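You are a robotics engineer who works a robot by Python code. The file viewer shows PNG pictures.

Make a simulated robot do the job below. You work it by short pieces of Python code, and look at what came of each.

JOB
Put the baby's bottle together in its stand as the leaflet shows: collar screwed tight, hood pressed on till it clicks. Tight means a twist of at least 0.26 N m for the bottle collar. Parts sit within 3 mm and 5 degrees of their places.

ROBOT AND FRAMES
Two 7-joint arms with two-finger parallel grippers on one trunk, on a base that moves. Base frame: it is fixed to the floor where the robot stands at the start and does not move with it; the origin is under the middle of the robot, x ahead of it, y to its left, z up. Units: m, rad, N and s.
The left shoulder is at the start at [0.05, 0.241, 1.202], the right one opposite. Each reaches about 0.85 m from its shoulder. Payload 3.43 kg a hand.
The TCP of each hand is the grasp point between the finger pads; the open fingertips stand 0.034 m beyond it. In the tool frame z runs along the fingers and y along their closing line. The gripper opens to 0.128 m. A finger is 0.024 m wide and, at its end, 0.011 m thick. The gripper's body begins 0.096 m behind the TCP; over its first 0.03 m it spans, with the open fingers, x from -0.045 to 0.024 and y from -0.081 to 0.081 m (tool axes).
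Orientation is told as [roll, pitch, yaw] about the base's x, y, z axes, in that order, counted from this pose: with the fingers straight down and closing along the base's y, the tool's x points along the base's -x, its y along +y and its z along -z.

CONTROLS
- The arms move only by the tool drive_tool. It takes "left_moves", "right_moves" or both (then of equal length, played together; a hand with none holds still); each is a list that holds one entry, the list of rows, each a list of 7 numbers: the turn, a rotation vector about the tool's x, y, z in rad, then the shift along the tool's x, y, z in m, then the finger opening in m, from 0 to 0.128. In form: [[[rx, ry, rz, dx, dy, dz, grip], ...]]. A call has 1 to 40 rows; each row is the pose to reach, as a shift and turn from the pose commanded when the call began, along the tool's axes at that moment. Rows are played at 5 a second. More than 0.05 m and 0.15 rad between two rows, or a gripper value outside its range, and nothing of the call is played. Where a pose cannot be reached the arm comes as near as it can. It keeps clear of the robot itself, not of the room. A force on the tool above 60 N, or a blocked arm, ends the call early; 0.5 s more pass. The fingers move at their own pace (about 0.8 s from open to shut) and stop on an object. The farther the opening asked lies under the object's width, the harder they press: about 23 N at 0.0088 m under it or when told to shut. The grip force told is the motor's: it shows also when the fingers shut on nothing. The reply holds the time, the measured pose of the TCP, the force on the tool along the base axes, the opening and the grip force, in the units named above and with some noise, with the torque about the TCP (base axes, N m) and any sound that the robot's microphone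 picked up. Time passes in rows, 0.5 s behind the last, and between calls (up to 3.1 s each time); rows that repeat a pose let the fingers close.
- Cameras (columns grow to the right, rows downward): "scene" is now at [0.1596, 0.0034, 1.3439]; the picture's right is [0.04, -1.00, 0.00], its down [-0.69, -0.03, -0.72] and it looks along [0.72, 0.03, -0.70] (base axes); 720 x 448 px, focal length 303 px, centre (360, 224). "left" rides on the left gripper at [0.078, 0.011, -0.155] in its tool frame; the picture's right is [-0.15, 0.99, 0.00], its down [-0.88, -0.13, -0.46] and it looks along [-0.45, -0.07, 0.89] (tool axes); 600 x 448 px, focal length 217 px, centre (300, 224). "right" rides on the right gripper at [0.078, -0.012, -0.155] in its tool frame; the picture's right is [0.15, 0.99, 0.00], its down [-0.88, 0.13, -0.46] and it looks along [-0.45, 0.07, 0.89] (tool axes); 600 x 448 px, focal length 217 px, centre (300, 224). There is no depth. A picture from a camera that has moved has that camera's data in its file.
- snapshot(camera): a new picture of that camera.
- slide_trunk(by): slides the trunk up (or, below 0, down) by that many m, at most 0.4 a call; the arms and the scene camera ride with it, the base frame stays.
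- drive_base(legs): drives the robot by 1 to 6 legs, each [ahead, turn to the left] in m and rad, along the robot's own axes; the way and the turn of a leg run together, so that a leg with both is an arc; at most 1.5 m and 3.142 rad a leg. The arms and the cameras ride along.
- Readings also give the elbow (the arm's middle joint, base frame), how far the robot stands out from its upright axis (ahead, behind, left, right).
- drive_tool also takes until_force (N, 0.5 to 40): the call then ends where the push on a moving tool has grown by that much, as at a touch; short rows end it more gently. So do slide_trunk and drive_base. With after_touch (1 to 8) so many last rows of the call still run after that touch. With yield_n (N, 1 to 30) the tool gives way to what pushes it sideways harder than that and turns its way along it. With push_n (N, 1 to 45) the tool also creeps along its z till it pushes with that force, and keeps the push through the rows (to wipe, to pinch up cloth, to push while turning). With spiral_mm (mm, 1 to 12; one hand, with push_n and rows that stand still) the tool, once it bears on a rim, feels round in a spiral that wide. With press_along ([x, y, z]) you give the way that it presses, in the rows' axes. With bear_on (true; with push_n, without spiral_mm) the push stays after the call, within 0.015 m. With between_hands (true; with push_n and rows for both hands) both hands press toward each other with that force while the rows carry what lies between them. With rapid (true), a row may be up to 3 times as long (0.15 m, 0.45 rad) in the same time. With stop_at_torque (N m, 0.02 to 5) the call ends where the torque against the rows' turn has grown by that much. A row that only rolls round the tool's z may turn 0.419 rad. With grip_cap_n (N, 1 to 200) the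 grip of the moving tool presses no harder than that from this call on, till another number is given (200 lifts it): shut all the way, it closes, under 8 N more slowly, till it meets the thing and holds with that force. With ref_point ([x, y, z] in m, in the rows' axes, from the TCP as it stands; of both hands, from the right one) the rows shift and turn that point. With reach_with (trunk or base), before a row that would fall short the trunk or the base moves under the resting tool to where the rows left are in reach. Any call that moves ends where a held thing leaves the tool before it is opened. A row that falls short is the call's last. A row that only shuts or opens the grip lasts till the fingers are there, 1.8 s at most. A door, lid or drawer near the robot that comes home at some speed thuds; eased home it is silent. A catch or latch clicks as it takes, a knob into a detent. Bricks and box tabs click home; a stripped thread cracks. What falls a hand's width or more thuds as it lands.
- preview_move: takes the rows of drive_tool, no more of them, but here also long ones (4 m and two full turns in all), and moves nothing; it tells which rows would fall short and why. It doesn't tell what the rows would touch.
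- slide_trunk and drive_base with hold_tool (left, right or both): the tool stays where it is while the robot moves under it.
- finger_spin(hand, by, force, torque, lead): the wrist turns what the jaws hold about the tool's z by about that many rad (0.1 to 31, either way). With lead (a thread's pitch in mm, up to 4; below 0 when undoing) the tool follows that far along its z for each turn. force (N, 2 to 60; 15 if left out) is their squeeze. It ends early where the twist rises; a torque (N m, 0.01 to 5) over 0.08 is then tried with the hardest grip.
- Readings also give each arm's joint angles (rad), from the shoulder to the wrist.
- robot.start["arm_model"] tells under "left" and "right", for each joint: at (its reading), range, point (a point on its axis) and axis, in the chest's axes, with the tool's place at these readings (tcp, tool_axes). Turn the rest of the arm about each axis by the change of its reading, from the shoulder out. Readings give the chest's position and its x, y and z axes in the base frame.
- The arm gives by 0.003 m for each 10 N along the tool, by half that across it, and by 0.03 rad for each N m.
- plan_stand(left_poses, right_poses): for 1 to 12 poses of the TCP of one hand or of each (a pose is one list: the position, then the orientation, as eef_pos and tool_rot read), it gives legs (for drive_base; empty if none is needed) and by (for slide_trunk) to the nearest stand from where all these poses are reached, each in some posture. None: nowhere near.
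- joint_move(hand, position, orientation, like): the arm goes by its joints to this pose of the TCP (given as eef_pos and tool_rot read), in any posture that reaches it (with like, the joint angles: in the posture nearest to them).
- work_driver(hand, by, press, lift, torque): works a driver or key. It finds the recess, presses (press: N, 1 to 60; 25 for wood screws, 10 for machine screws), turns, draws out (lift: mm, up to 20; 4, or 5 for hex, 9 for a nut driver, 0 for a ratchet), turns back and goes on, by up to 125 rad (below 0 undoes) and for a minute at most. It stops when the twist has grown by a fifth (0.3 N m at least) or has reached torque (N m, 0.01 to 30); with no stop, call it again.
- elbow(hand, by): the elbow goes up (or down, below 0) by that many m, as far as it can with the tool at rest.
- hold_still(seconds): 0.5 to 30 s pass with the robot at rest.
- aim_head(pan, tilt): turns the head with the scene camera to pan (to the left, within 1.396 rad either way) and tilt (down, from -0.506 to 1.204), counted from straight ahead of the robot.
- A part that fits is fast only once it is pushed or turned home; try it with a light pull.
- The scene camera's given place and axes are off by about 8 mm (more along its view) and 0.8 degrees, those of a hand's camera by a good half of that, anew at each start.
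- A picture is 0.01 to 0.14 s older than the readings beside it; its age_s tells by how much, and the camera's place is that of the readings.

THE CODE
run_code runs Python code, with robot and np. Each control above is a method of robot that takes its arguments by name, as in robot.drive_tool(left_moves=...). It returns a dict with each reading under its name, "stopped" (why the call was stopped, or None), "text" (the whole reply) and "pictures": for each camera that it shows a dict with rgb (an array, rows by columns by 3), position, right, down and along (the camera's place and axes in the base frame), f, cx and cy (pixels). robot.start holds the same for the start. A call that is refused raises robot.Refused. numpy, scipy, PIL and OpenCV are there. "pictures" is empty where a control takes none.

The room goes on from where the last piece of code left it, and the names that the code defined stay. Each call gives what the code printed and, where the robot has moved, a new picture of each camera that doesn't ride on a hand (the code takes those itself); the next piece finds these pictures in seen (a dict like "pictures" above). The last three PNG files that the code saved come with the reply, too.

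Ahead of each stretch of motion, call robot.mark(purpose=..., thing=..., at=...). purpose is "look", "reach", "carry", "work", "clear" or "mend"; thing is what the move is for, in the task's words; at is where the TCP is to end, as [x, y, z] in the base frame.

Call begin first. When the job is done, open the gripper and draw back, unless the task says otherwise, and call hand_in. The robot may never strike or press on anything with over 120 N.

Request:
begin()

```text
The code runs in /workdir/runs/start0.
time_s: 0.0
left_eef_pos: [0.3937, 0.5918, 1.0835]
left_tool_rot: [0.0, -0.001, 0.0]
left_force: [0.5, -0.1, -0.4]
left_torque: [0.02, -0.03, 0.03]
left_grip_width: 0.1278
left_finger_force: 0.1
left_joint angles: [-0.284, 1.923, 0.246, 1.328, 1.913, -1.599, -0.143]
left_elbow: [0.1007, 0.5297, 1.3025]
right_eef_pos: [0.3359, -0.1605, 1.1749]
right_tool_rot: [0.001, 0.0, 0.0]
right_force: [-0.7, -0.3, 0.1]
right_torque: [0.03, -0.02, -0.01]
right_grip_width: 0.1281
right_finger_force: 0.0
right_joint angles: [1.854, 0.696, -1.157, 1.998, 2.053, -1.995, 1.454]
right_elbow: [0.2887, -0.4264, 1.2791]
trunk travel left (down, up): [-0.373, 0.028]
robot x, y, heading: [-0.0002, 0.0005, -0.002]
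stands out: [0.439, 0.28, 0.673, 0.494]
chest position: [-0.0005, 0.0005, 1.2015]
chest axes: [[1.0, 0.0, 0.0], [0.0, 1.0, 0.0], [0.0, 0.0, 1.0]]
head pan, tilt: [0.038, 0.77]
at 0 s; pictures: scene
```

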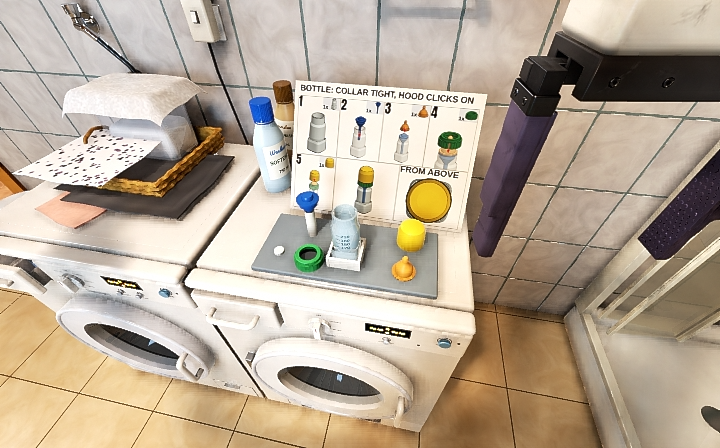

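```python
from PIL import Image
import json
print(robot.start.keys())
p=robot.start['pictures']['scene']
print({k:v for k,v in p.items() if k!='rgb'})
print(robot.start['arm_model'])
im=Image.fromarray(p['rgb'])
im.crop((285,70,500,240)).resize((1290,1020),Image.LANCZOS).save('a.png')
im.crop((240,170,460,310)).resize((1320,840),Image.LANCZOS).save('b.png')
r=robot.snapshot(camera='right'); print(r['text']); 
l=robot.snapshot(camera='left')
Image.fromarray(np.hstack([l['pictures']['left']['rgb'],r['pictures']['right']['rgb']])).save('c.png')
```

```text
dict_keys(['stopped', 'text', 'time_s', 'left_eef_pos', 'left_tool_rot', 'left_force', 'left_torque', 'left_grip_width', 'left_finger_force', 'left_joint angles', 'left_elbow', 'right_eef_pos', 'right_tool_rot', 'right_force', 'right_torque', 'right_grip_width', 'right_finger_force', 'right_joint angles', 'right_elbow', 'trunk travel left (down, up)', 'robot x, y, heading', 'stands out', 'chest position', 'chest axes', 'head pan, tilt', 'pictures', 'arm_model'])
{'position': array([0.1596, 0.0034, 1.3439]), 'right': array([ 0.0384, -0.9993,  0.    ]), 'down': array([-0.6949, -0.0267, -0.7187]), 'along': array([ 0.7181,  0.0276, -0.6954]), 'f': 303.1, 'cx': 360.0, 'cy': 224.0, 'age_s': 0.053}
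{'left': {'at': [-0.28449, 1.92353, 0.24627, 1.32907, 1.91201, -1.59907, -0.14312], 'range': [[-1.15192, 2.96706], [-0.40143, 2.56563], [-2.56563, 2.56563], [0.03491, 2.51327], [-2.86234, 2.86234], [-2.00713, 2.00713], [-3.00197, 3.00197]], 'point': [[0.05, 0.1767, 0.0], [0.05, 0.2411, 0.0], [0.059, 0.3284, 0.0308], [0.1, 0.5304, 0.1017], [0.1921, 0.5627, 0.1111], [0.3939, 0.5919, 0.1169], [0.3939, 0.5919, 0.0619]], 'axis': [[0.0, -1.0, 0.0], [0.9598, 0.0, -0.2807], [-0.097, -0.9385, -0.3315], [-0.0215, 0.335, -0.942], [-0.9893, -0.1429, -0.0282], [0.143, -0.9897, 0.0001], [0.0, 0.0001, 1.0]], 'slides': [False, False, False, False, False, False, False], 'tcp': [0.3939, 0.5919, -0.1191], 'tool_axes': [[-1.0, -0.0004, 0.0], [-0.0004, 1.0, -0.0001], [0.0, -0.0001, -1.0]]}, 'right': {'at': [1.85337, 0.69674, -1.15698, 1.9977, 2.05286, -1.99509, 1.45386], 'range': [[-1.15192, 2.96706], [-0.40143, 2.56563], [-2.56563, 2.56563], [0.03491, 2.51327], [-2.86234, 2.86234], [-2.00713, 2.00713], [-3.00197, 3.00197]], 'point': [[0.05, -0.1768, 0.0], [0.05, -0.2412, 0.0], [0.1185, -0.3008, 0.0199], [0.2874, -0.426, 0.0773], [0.3148, -0.345, 0.1253], [0.3365, -0.1604, 0.2093], [0.3365, -0.1604, 0.1543]], 'axis': [[0.0, -1.0, 0.0], [0.2788, 0.0, -0.9604], [0.7366, -0.6417, 0.2138], [-0.503, -0.3084, 0.8074], [0.1066, 0.9049, 0.412], [0.9931, -0.1169, -0.0002], [-0.0001, 0.0004, -1.0]], 'slides': [False, False, False, False, False, False, False], 'tcp': [0.3365, -0.1603, -0.0267], 'tool_axes': [[-1.0, 0.0003, 0.0001], [0.0003, 1.0, 0.0004], [-0.0001, 0.0004, -1.0]]}}
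taken
at 0 s; pictures: a.png, b.png, c.png
```

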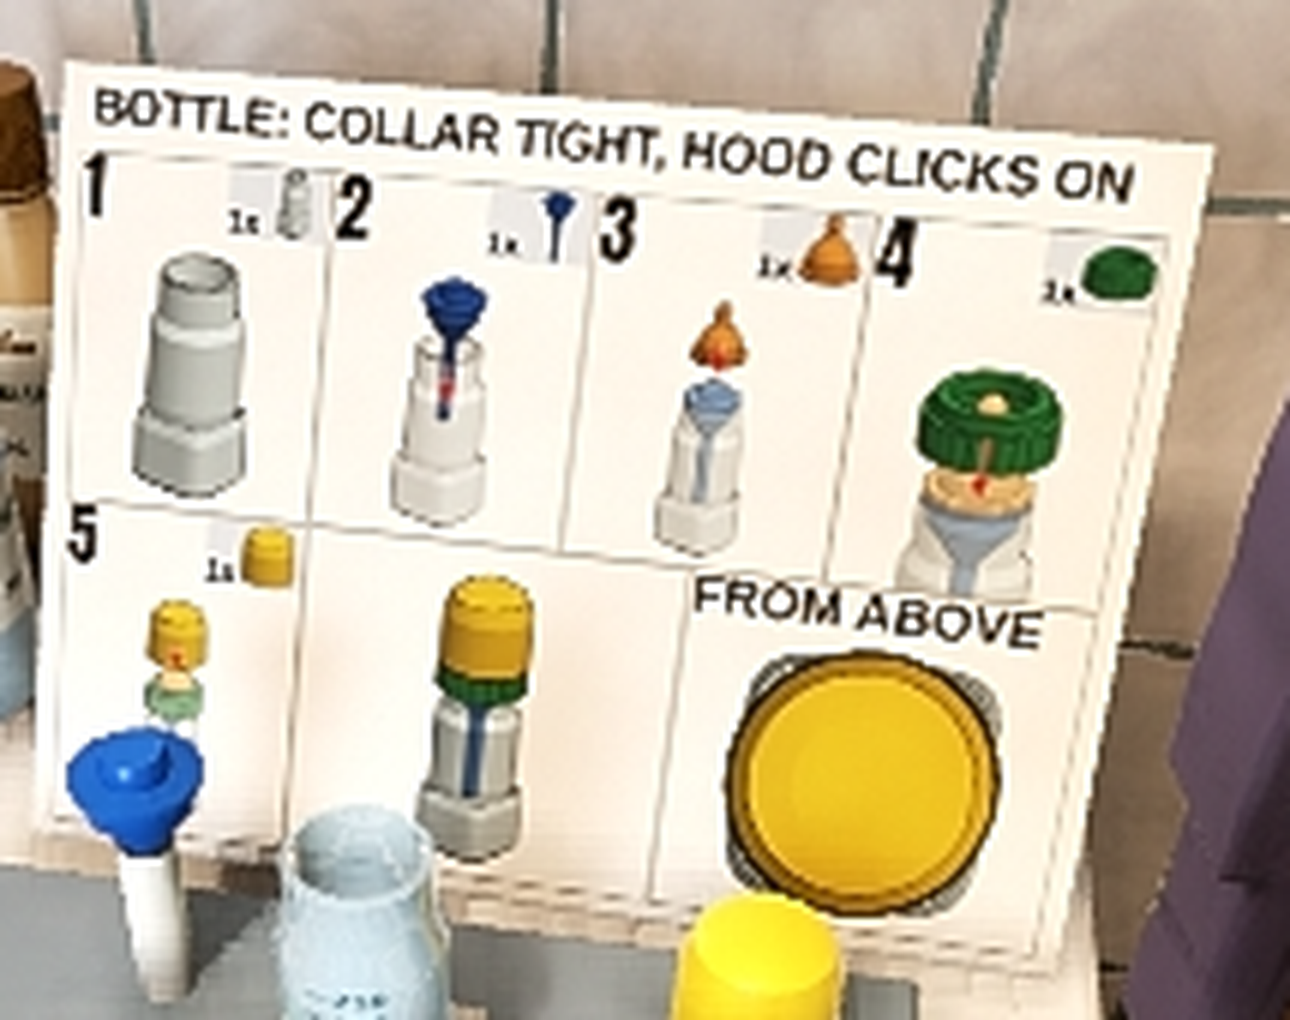

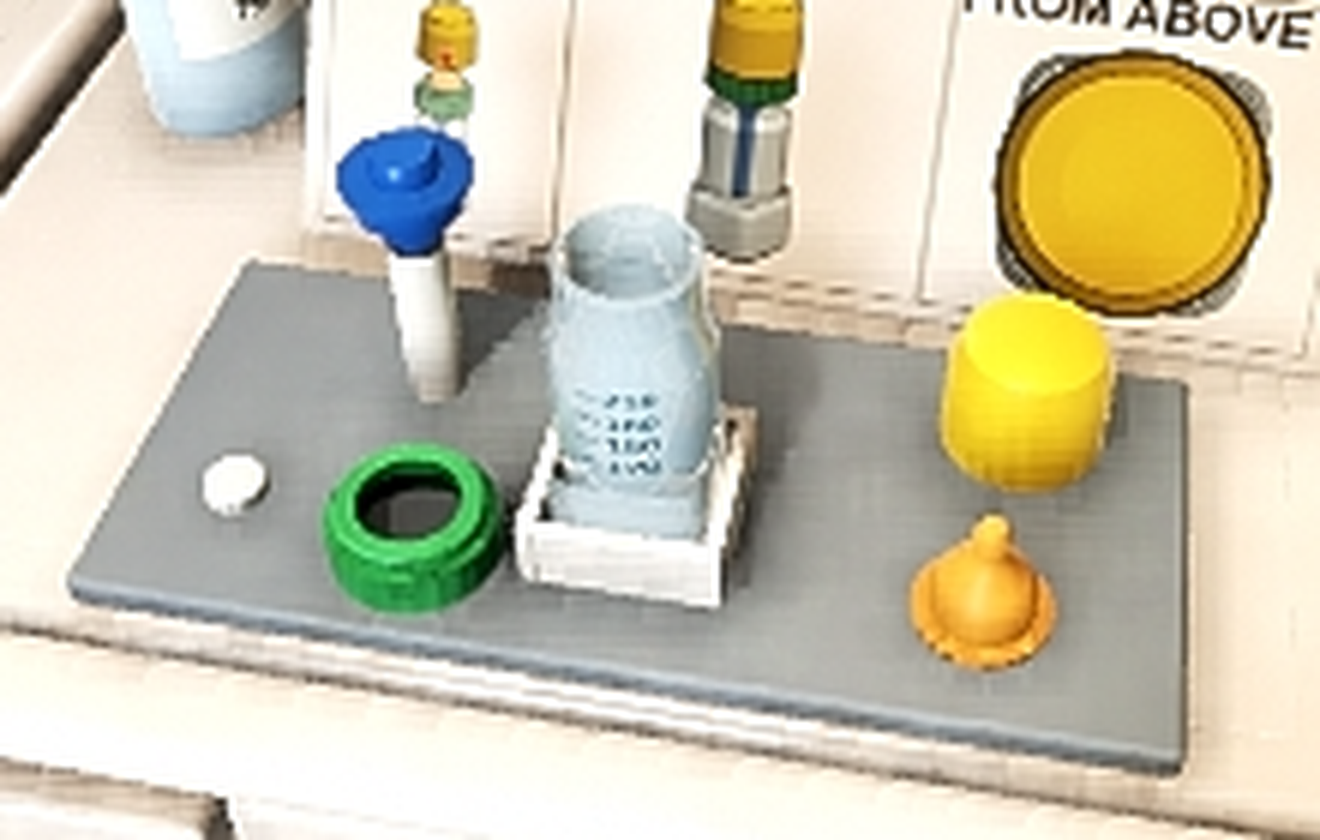

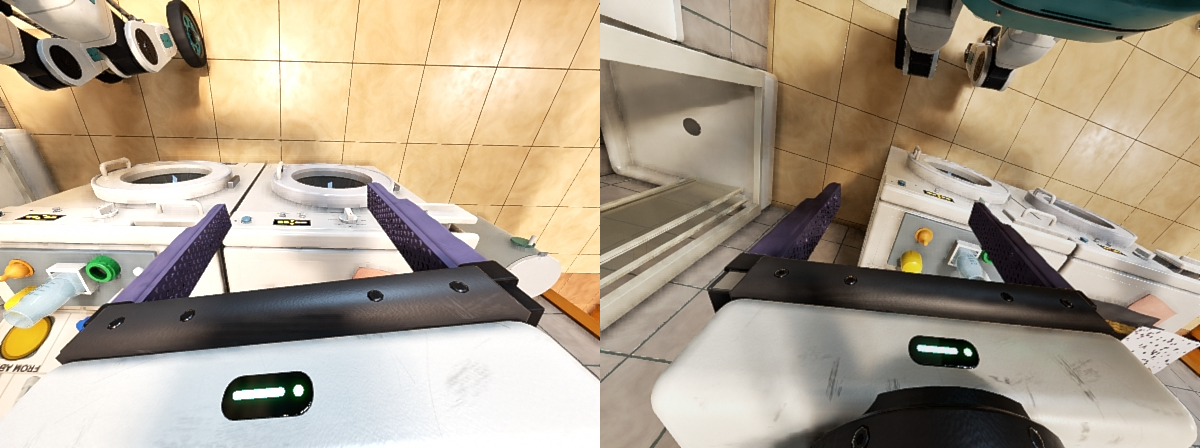

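```python
import cv2
from scipy.spatial.transform import Rotation as Rot
S0=robot.start['pictures']['scene']; L0=l['pictures']['left']; R0=r['pictures']['right']
for P in (L0,R0): print({k:v for k,v in P.items() if k!='rgb'})
def crop(P,box,s,name,grid=True):
    im=Image.fromarray(P['rgb']).crop(box).resize(((box[2]-box[0])*s,(box[3]-box[1])*s),Image.BICUBIC)
    a=np.array(im)
    if grid:
        step=10 if s>=5 else 20
        for u in range((box[0]//step+1)*step,box[2],step):
            x=int((u-box[0])*s); cv2.line(a,(x,0),(x,8),(255,0,0),1); cv2.putText(a,str(u),(x-12,22),0,0.4,(255,0,0),1)
        for v in range((box[1]//step+1)*step,box[3],step):
            y=int((v-box[1])*s); cv2.line(a,(0,y),(8,y),(255,0,0),1); cv2.putText(a,str(v),(10,y+4),0,0.4,(255,0,0),1)
    Image.fromarray(a).save(name)
def ray(P,u,v):
    d=np.array(P['along'])+np.array(P['right'])*(u-P['cx'])/P['f']+np.array(P['down'])*(v-P['cy'])/P['f']
    return np.array(P['position']),d/np.linalg.norm(d)
def proj(P,X):
    d=np.asarray(X)-np.array(P['position']); z=d@np.array(P['along'])
    return np.stack([P['cx']+P['f']*(d@np.array(P['right']))/z,P['cy']+P['f']*(d@np.array(P['down']))/z],-1)
def onz(P,u,v,z):
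    o,d=ray(P,u,v); return o+d*(z-o[2])/d[2]
def tri(obs):
    A=np.zeros((3,3));b=np.zeros(3)
    for P,u,v in obs:
        o,d=ray(P,u,v);M=np.eye(3)-np.outer(d,d);A+=M;b+=M@o
    X=np.linalg.solve(A,b)
    return X,[np.round(proj(P,X)-[u,v],1) for P,u,v in obs]
crop(L0,(0,230,150,350),8,'a.png')
crop(R0,(280,190,420,290),8,'b.png')
crop(S0,(245,180,445,305),7,'c.png')
```

```text
{'position': array([0.3149, 0.6039, 1.2388]), 'right': array([1.445e-01, 9.895e-01, 2.000e-04]), 'down': array([ 0.8803, -0.1287,  0.4567]), 'along': array([ 0.4519, -0.0658, -0.8896]), 'f': 217.2, 'cx': 300.0, 'cy': 224.0, 'age_s': 0.035}
{'position': array([ 0.2583, -0.1723,  1.3309]), 'right': array([-1.447e-01,  9.895e-01, -7.000e-04]), 'down': array([0.8803, 0.1292, 0.4564]), 'along': array([ 0.4517,  0.0655, -0.8898]), 'f': 217.2, 'cx': 300.0, 'cy': 224.0, 'age_s': 0.031}
at 0 s; pictures: a.png, b.png, c.png
```

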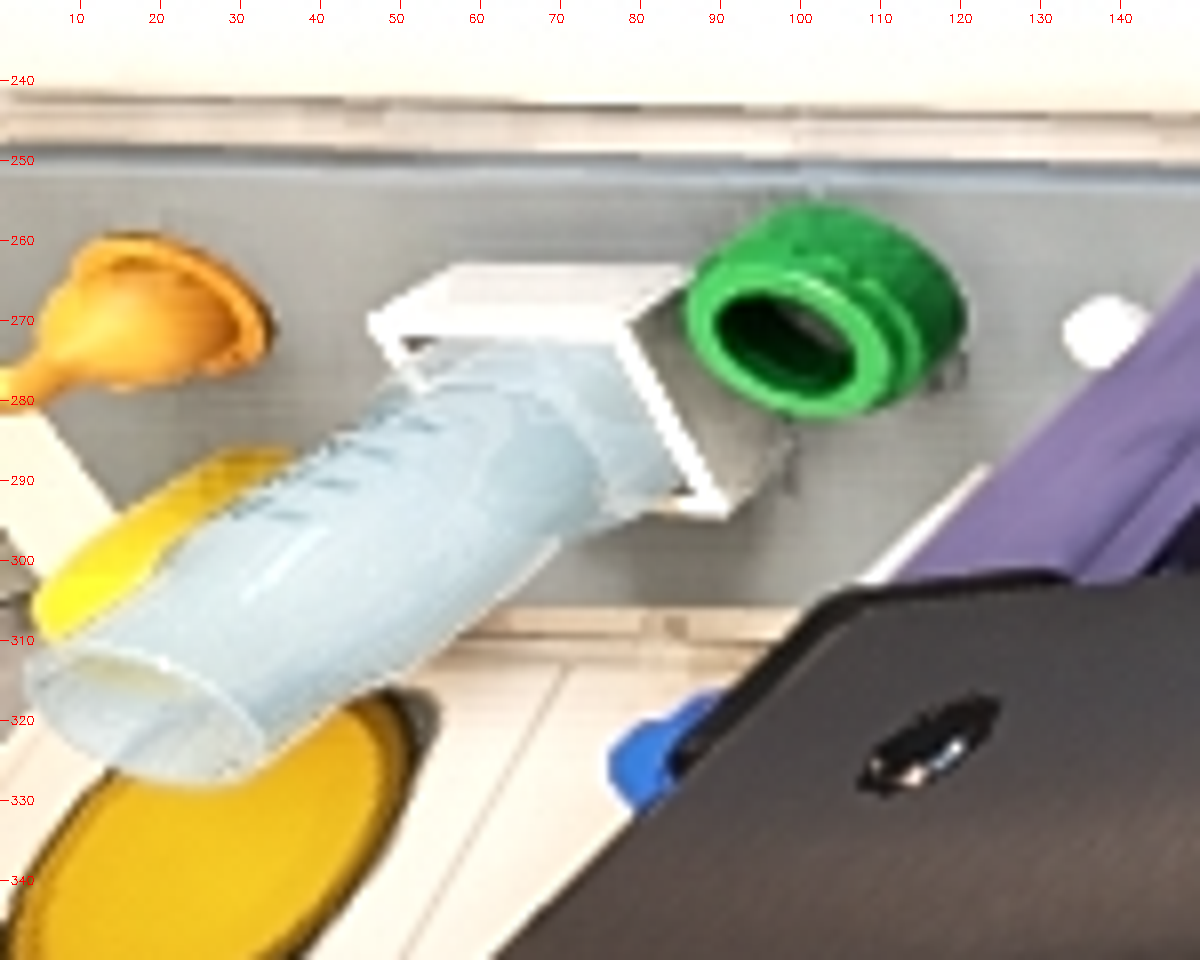

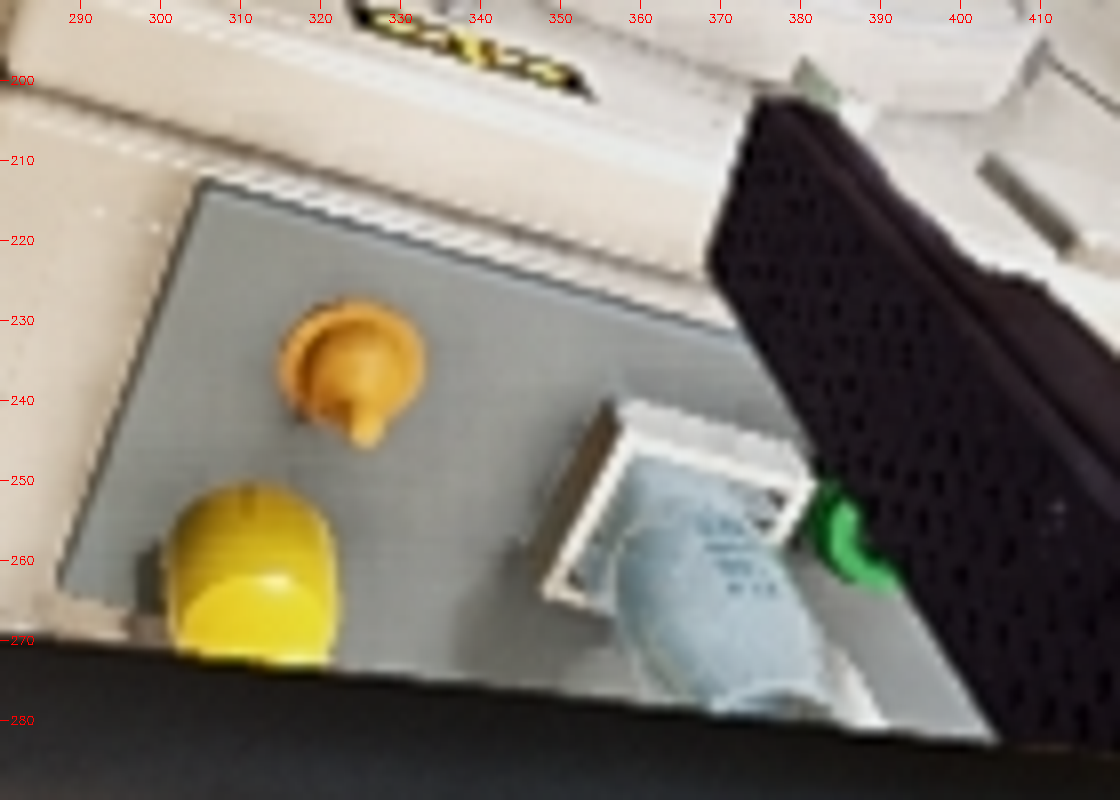

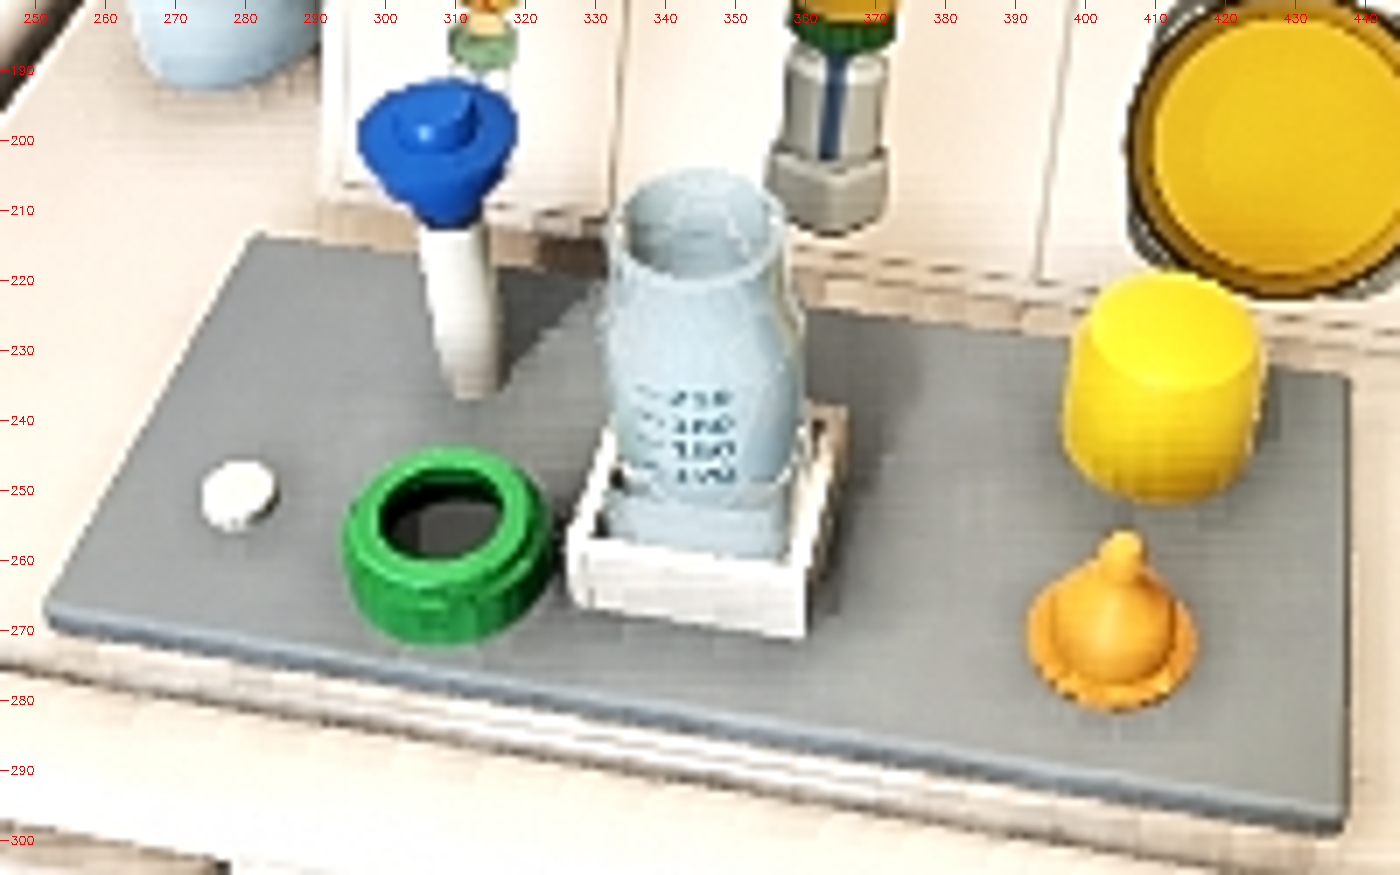

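```python
pts={
'stand FR top':[(S0,360.2,261.5),(L0,46,270.3),(R0,358,245.5)],
'stand FL top':[(S0,326,257),(L0,78,270.5),(R0,382,250.5)],
'stand FR bot':[(S0,360,271),(L0,57.5,263),(R0,357,239.7)],
'stand BR top':[(S0,366,238),(R0,347.7,264.5)],
'mat FR':[(S0,437.5,296),(R0,305.5,213)],
'mat BR':[(S0,437.8,233.5),(R0,287.5,263.5)],
'teat base':[(S0,404,270.8),(R0,324,236),(L0,21,268)],
'teat tip':[(S0,405.7,258.5),(R0,325.7,243.7)],
'mouth':[(S0,344.8,212.5),(L0,18,319.5)],
'collar top':[(S0,308.2,253.3),(L0,98.2,273)],
'white':[(S0,279,250),(L0,138,271.5)],
'hood top':[(S0,412.7,227),(R0,312,269)],
}
for k,o in pts.items():
    X,e=tri(o);print(k,X.round(4),e)
```

```text
stand FR top [0.5366 0.0171 0.8681] [array([0.2, 2.6]), array([-0.4,  0.7]), array([0.2, 1.5])]
stand FL top [0.5459 0.085  0.8667] [array([0.9, 2.9]), array([-0.1, -0.2]), array([0.8, 2.4])]
stand FR bot [0.5342 0.0185 0.8432] [array([-0.4,  1.7]), array([-0.5, -0.1]), array([-0.2,  1.4])]
stand BR top [0.5964 0.0055 0.8734] [array([0.9, 2.4]), array([0.7, 2. ])]
mat FR [ 0.468  -0.1276  0.8638] [array([0.9, 1.7]), array([0.5, 1.4])]
mat BR [ 0.6229 -0.1512  0.8654] [array([1.2, 2.5]), array([0.7, 2.1])]
teat base [ 0.5347 -0.0703  0.8457] [array([-0.5,  2.3]), array([-0.4,  1.5]), array([-0.7,  0.3])]
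teat tip [ 0.5261 -0.0706  0.8963] [array([0.9, 2. ]), array([0.6, 1.6])]
mouth [0.5739 0.0476 0.9681] [array([-0.1,  1.2]), array([-0.5,  1.4])]
collar top [0.5593 0.1251 0.8681] [array([-0.1,  0.5]), array([-0.1,  0.5])]
white [0.5804 0.1938 0.8504] [array([-0.1,  0.6]), array([-0.1,  0.6])]
hood top [ 0.602  -0.0901  0.9032] [array([1.2, 2.7]), array([0.8, 2.4])]
at 0 s; pictures: none, as the robot has not moved
```

```python
crop(R0,(250,0,600,260),4,'a.png')
crop(L0,(0,0,350,260),4,'b.png')
crop(S0,(170,260,520,448),4,'c.png')
P=[[0.63,0.13,0.98,0,0,0],[0.63,0.13,1.12,0,0,0],[0.574,0.047,1.12,0,0,0],[0.574,0.047,0.99,0,0,0],[0.535,-0.07,0.9,0,0,0],[0.56,0.125,0.885,0,0,0],[0.61,-0.09,0.9,0,0,0]]
for kw in ({'left_poses':P},{'right_poses':P},{'left_poses':[P[0],P[1],P[2],P[3],P[5]],'right_poses':[P[2],P[3],P[4],P[6]]}):
    try:
        o=robot.plan_stand(**kw);print({k:v for k,v in o.items() if k!='pictures'})
    except Exception as e: print(e)
```

```text
{'stopped': None, 'text': 'legs: [[0.0, -1.107], [0.1677, 0.0], [0.0, 0.845]]\nby: 0.0', 'legs': [[0.0, -1.107], [0.1677, 0.0], [0.0, 0.845]], 'by': 0.0}
{'stopped': None, 'text': 'legs: [[0.0, 0.983], [0.2704, 0.0], [0.0, -0.983]]\nby: 0.0', 'legs': [[0.0, 0.983], [0.2704, 0.0], [0.0, -0.983]], 'by': 0.0}
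{'stopped': None, 'text': 'legs: [[0.0, 0.983], [0.2704, 0.0], [0.0, -1.244]]\nby: 0.0', 'legs': [[0.0, 0.983], [0.2704, 0.0], [0.0, -1.244]], 'by': 0.0}
at 0 s; pictures: scene, a.png, b.png, c.png
```

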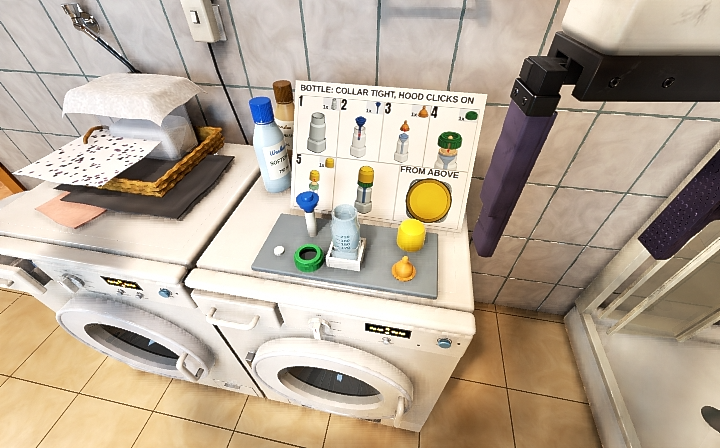

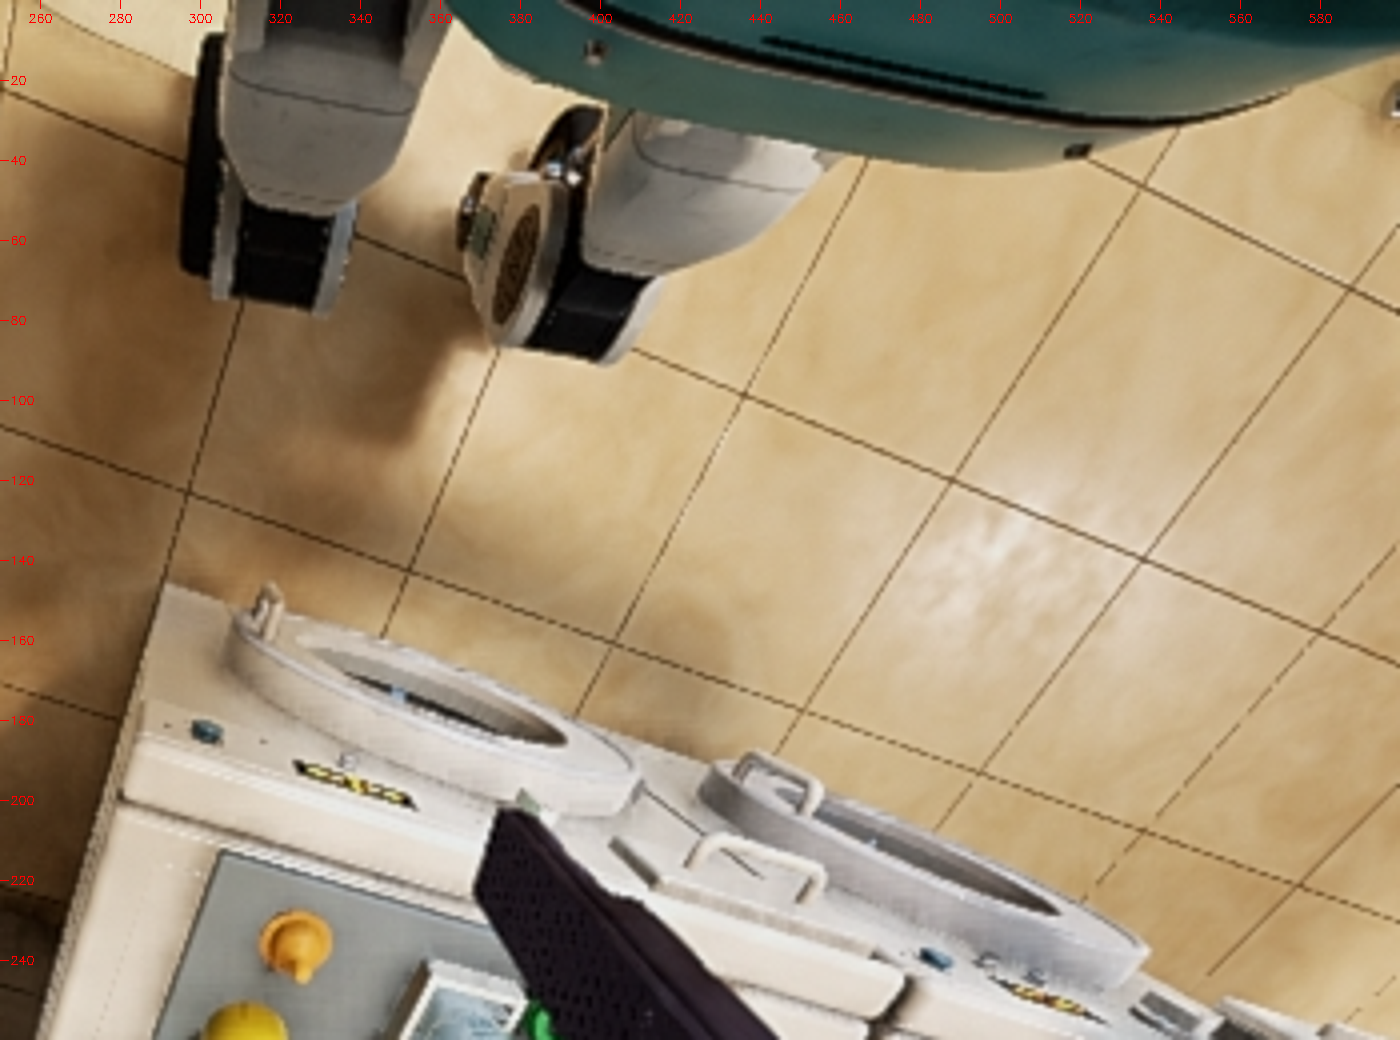

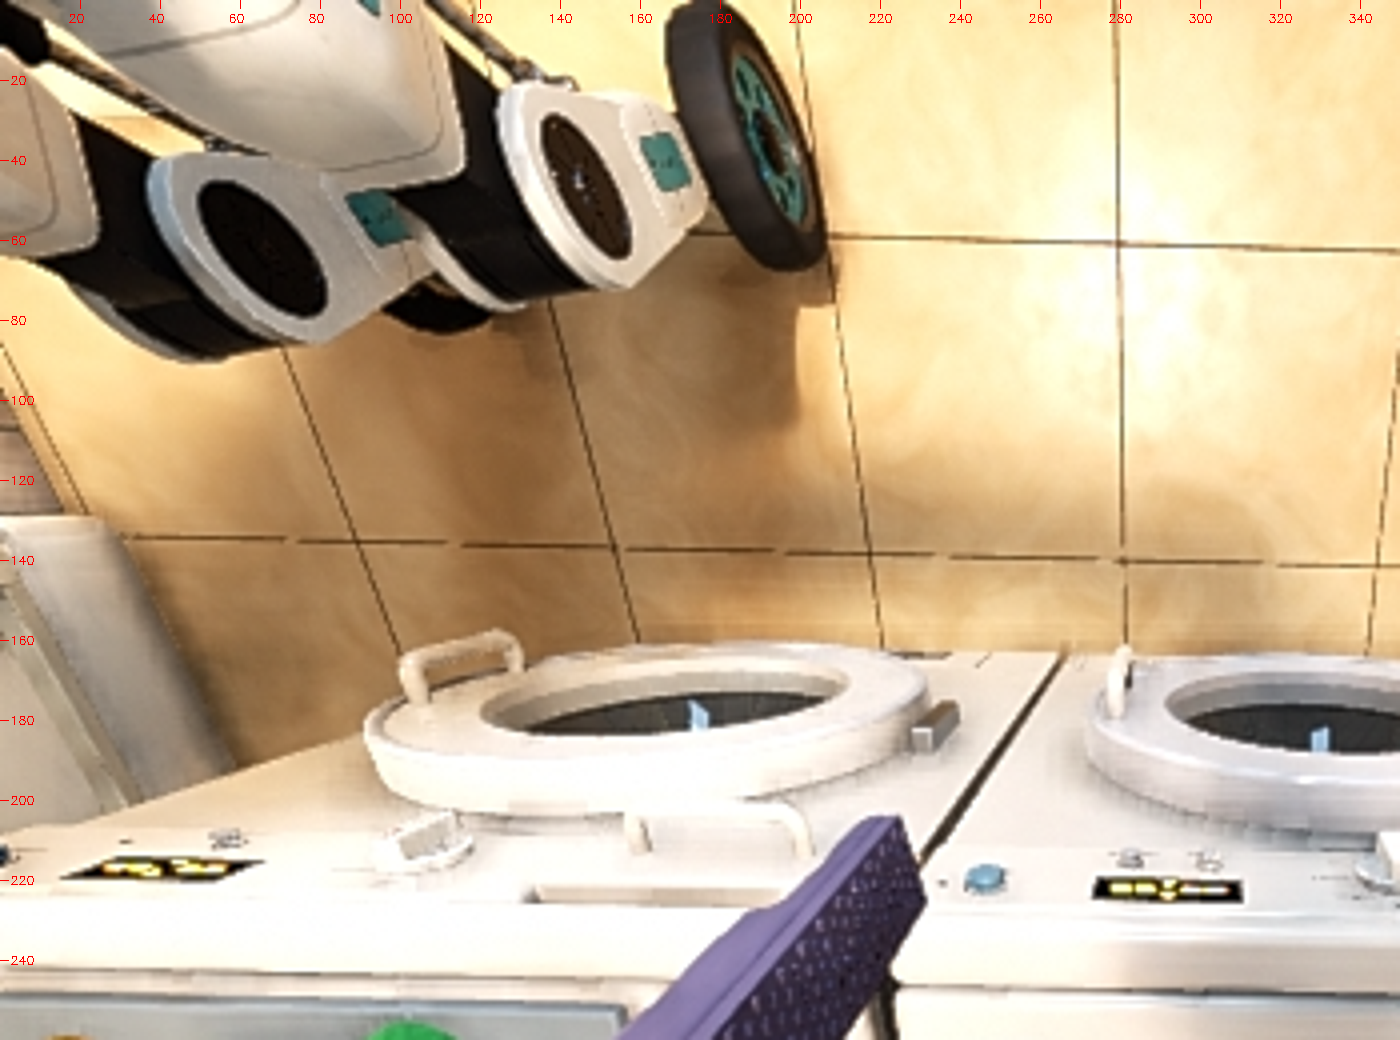

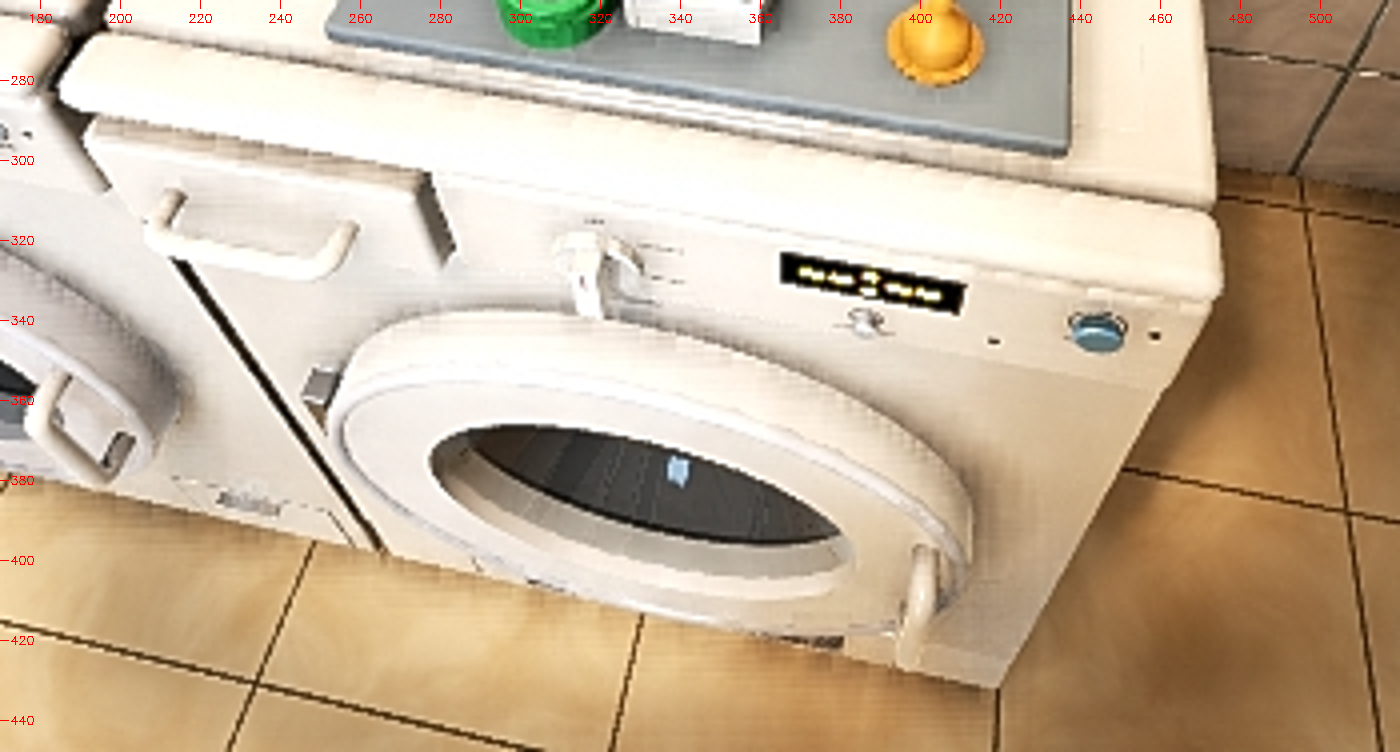

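```python
pts={
'handle top':[(S0,400,408),(L0,101,166),(R0,316,150)],
'handle bot':[(S0,396.5,426),(L0,125,158),(R0,318,147)],
'Lknee outer':[(L0,155,72),(R0,403,90)],
'Lknee inner':[(L0,126,77),(R0,376,86)],
'Rknee inner':[(L0,78,85),(R0,330,78)],
'Rknee outer':[(L0,48,90),(R0,305,74)],
'drawer handle':[(S0,250,327),(L0,158,201)],
}
for k,o in pts.items():
    X,e=tri(o);print(k,X.round(4),e)
print(onz(S0,419,432,0),onz(R0,291,146,0))
for nm,(u,v,z) in {'vent base':(312.3,234.5,0.845),'leaf BL':(291,210,0.85),'leaf BR':(462,232,0.85),'soft':(277,185,0.84)}.items(): print(nm,onz(S0,u,v,z))
for z in (0.93,0.94,0.95,0.96): print(onz(S0,307.5,199.5,z))
for z in (1.05,1.08,1.11): print(onz(S0,296,80,z),onz(S0,487,94,z))
```

```text
handle top [ 0.3788 -0.0917  0.4892] [array([1.8, 3.9]), array([0. , 0.4]), array([0.9, 2.1])]
handle bot [ 0.3723 -0.0834  0.3824] [array([-1.4, -0.1]), array([-0.2,  0.3]), array([-0.6, -0.4])]
Lknee outer [0.1377 0.1777 0.4287] [array([-0.4, -1. ]), array([-0.4,  0.9])]
Lknee inner [0.1378 0.0805 0.4254] [array([-0.2, -0.4]), array([-0.1,  0.3])]
Rknee inner [ 0.1361 -0.0845  0.4207] [array([0.1, 0.2]), array([ 0. , -0.1])]
Rknee outer [ 0.1388 -0.1729  0.4365] [array([0.2, 0.4]), array([ 0.1, -0.4])]
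drawer handle [0.4522 0.2425 0.7544] [array([-0.2,  0.5]), array([0. , 0.4])]
[ 0.44079984 -0.20604453  0.        ] [ 0.43711305 -0.199961    0.        ]
vent base [0.63611893 0.1308016  0.845     ]
leaf BL [0.71260928 0.19457563 0.85      ]
leaf BR [ 0.65233296 -0.21050698  0.85      ]
soft [0.82569849 0.25803993 0.84      ]
[0.6581314  0.13513948 0.93      ]
[0.64608667 0.13195659 0.94      ]
[0.63404194 0.12877371 0.95      ]
[0.62199721 0.12559083 0.96      ]
[1.02326129 0.21205441 1.05      ] [ 0.94320962 -0.28481409  1.05      ]
[0.9351026 0.1907559 1.08     ] [ 0.86322224 -0.25539448  1.08      ]
[0.84694391 0.16945739 1.11      ] [ 0.78323487 -0.22597487  1.11      ]
at 0 s; pictures: none, as the robot has not moved
```

```python
def snap(cam,n=4):
    ps=[robot.snapshot(camera=cam)['pictures'][cam] for _ in range(n)]
    P=dict(ps[-1])
    P['rgb']=np.mean([p['rgb'].astype(float) for p in ps],0).round().astype(np.uint8)
    for k in ('position','right','down','along'): P[k]=np.mean([p[k] for p in ps],0)
    P['sd']=np.std([p['position'] for p in ps],0)
    return P
robot.mark(purpose='reach',thing='bottle parts on the mat (vent insert first)',at=[0.514,0.592,1.083])
o=robot.drive_base(legs=[[0.12,0.0]]);print(o['text'])
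last=o
S1=snap('scene');L1=snap('left');R1=snap('right')
for P in (S1,L1,R1): print({k:v for k,v in P.items() if k!='rgb'})
Image.fromarray(np.hstack([L1['rgb'],R1['rgb']])).save('a.png')
crop(S1,(270,90,520,290),5,'b.png',False)
crop(S1,(220,220,470,400),6,'c.png')
```

```text
time_s: 6.6
left_eef_pos: [0.4784, 0.5931, 1.0823]
left_tool_rot: [0.0, 0.001, 0.002]
left_force: [0.5, 0.6, -0.5]
left_torque: [0.0, 0.01, -0.04]
left_grip_width: 0.1278
left_finger_force: 0.1
left_joint angles: [-0.284, 1.923, 0.246, 1.328, 1.913, -1.599, -0.143]
left_elbow: [0.1834, 0.532, 1.3039]
right_eef_pos: [0.4221, -0.1591, 1.1744]
right_tool_rot: [0.001, 0.002, 0.002]
right_force: [0.1, -0.3, 1.3]
right_torque: [-0.04, 0.01, 0.04]
right_grip_width: 0.1281
right_finger_force: 0.0
right_joint angles: [1.854, 0.696, -1.157, 1.997, 2.053, -1.995, 1.454]
right_elbow: [0.3741, -0.4259, 1.2791]
trunk travel left (down, up): [-0.373, 0.028]
robot x, y, heading: [0.083, 0.001, 0.002]
stands out: [0.439, 0.28, 0.673, 0.494]
chest position: [0.0843, 0.0006, 1.2025]
chest axes: [[1.0, 0.0015, -0.0006], [-0.0015, 1.0, 0.0], [0.0006, 0.0, 1.0]]
head pan, tilt: [0.038, 0.77]
stops so far: 1
stopped in leg 1: the robot was blocked (base on something outside, ahead, 0.38 m up); the commanded pose is now the measured one
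{'position': array([0.2452, 0.0041, 1.3437]), 'right': array([ 0.0399, -0.9992,  0.    ]), 'down': array([-0.6955, -0.0277, -0.718 ]), 'along': array([ 0.7174,  0.0286, -0.6961]), 'f': 303.1, 'cx': 360.0, 'cy': 224.0, 'age_s': 0.028, 'sd': array([0., 0., 0.])}
{'position': array([0.3988, 0.604 , 1.2385]), 'right': array([ 1.441e-01,  9.896e-01, -9.000e-04]), 'down': array([ 0.8824, -0.128 ,  0.4528]), 'along': array([ 0.448 , -0.066 , -0.8916]), 'f': 217.2, 'cx': 300.0, 'cy': 224.0, 'age_s': 0.043, 'sd': array([0., 0., 0.])}
{'position': array([ 0.3452, -0.1715,  1.33  ]), 'right': array([-1.462e-01,  9.893e-01,  3.000e-04]), 'down': array([0.8807, 0.1301, 0.4554]), 'along': array([ 0.4505,  0.0669, -0.8903]), 'f': 217.2, 'cx': 300.0, 'cy': 224.0, 'age_s': 0.039, 'sd': array([0., 0., 0.])}
at 7 s; pictures: scene, a.png, b.png, c.png
```

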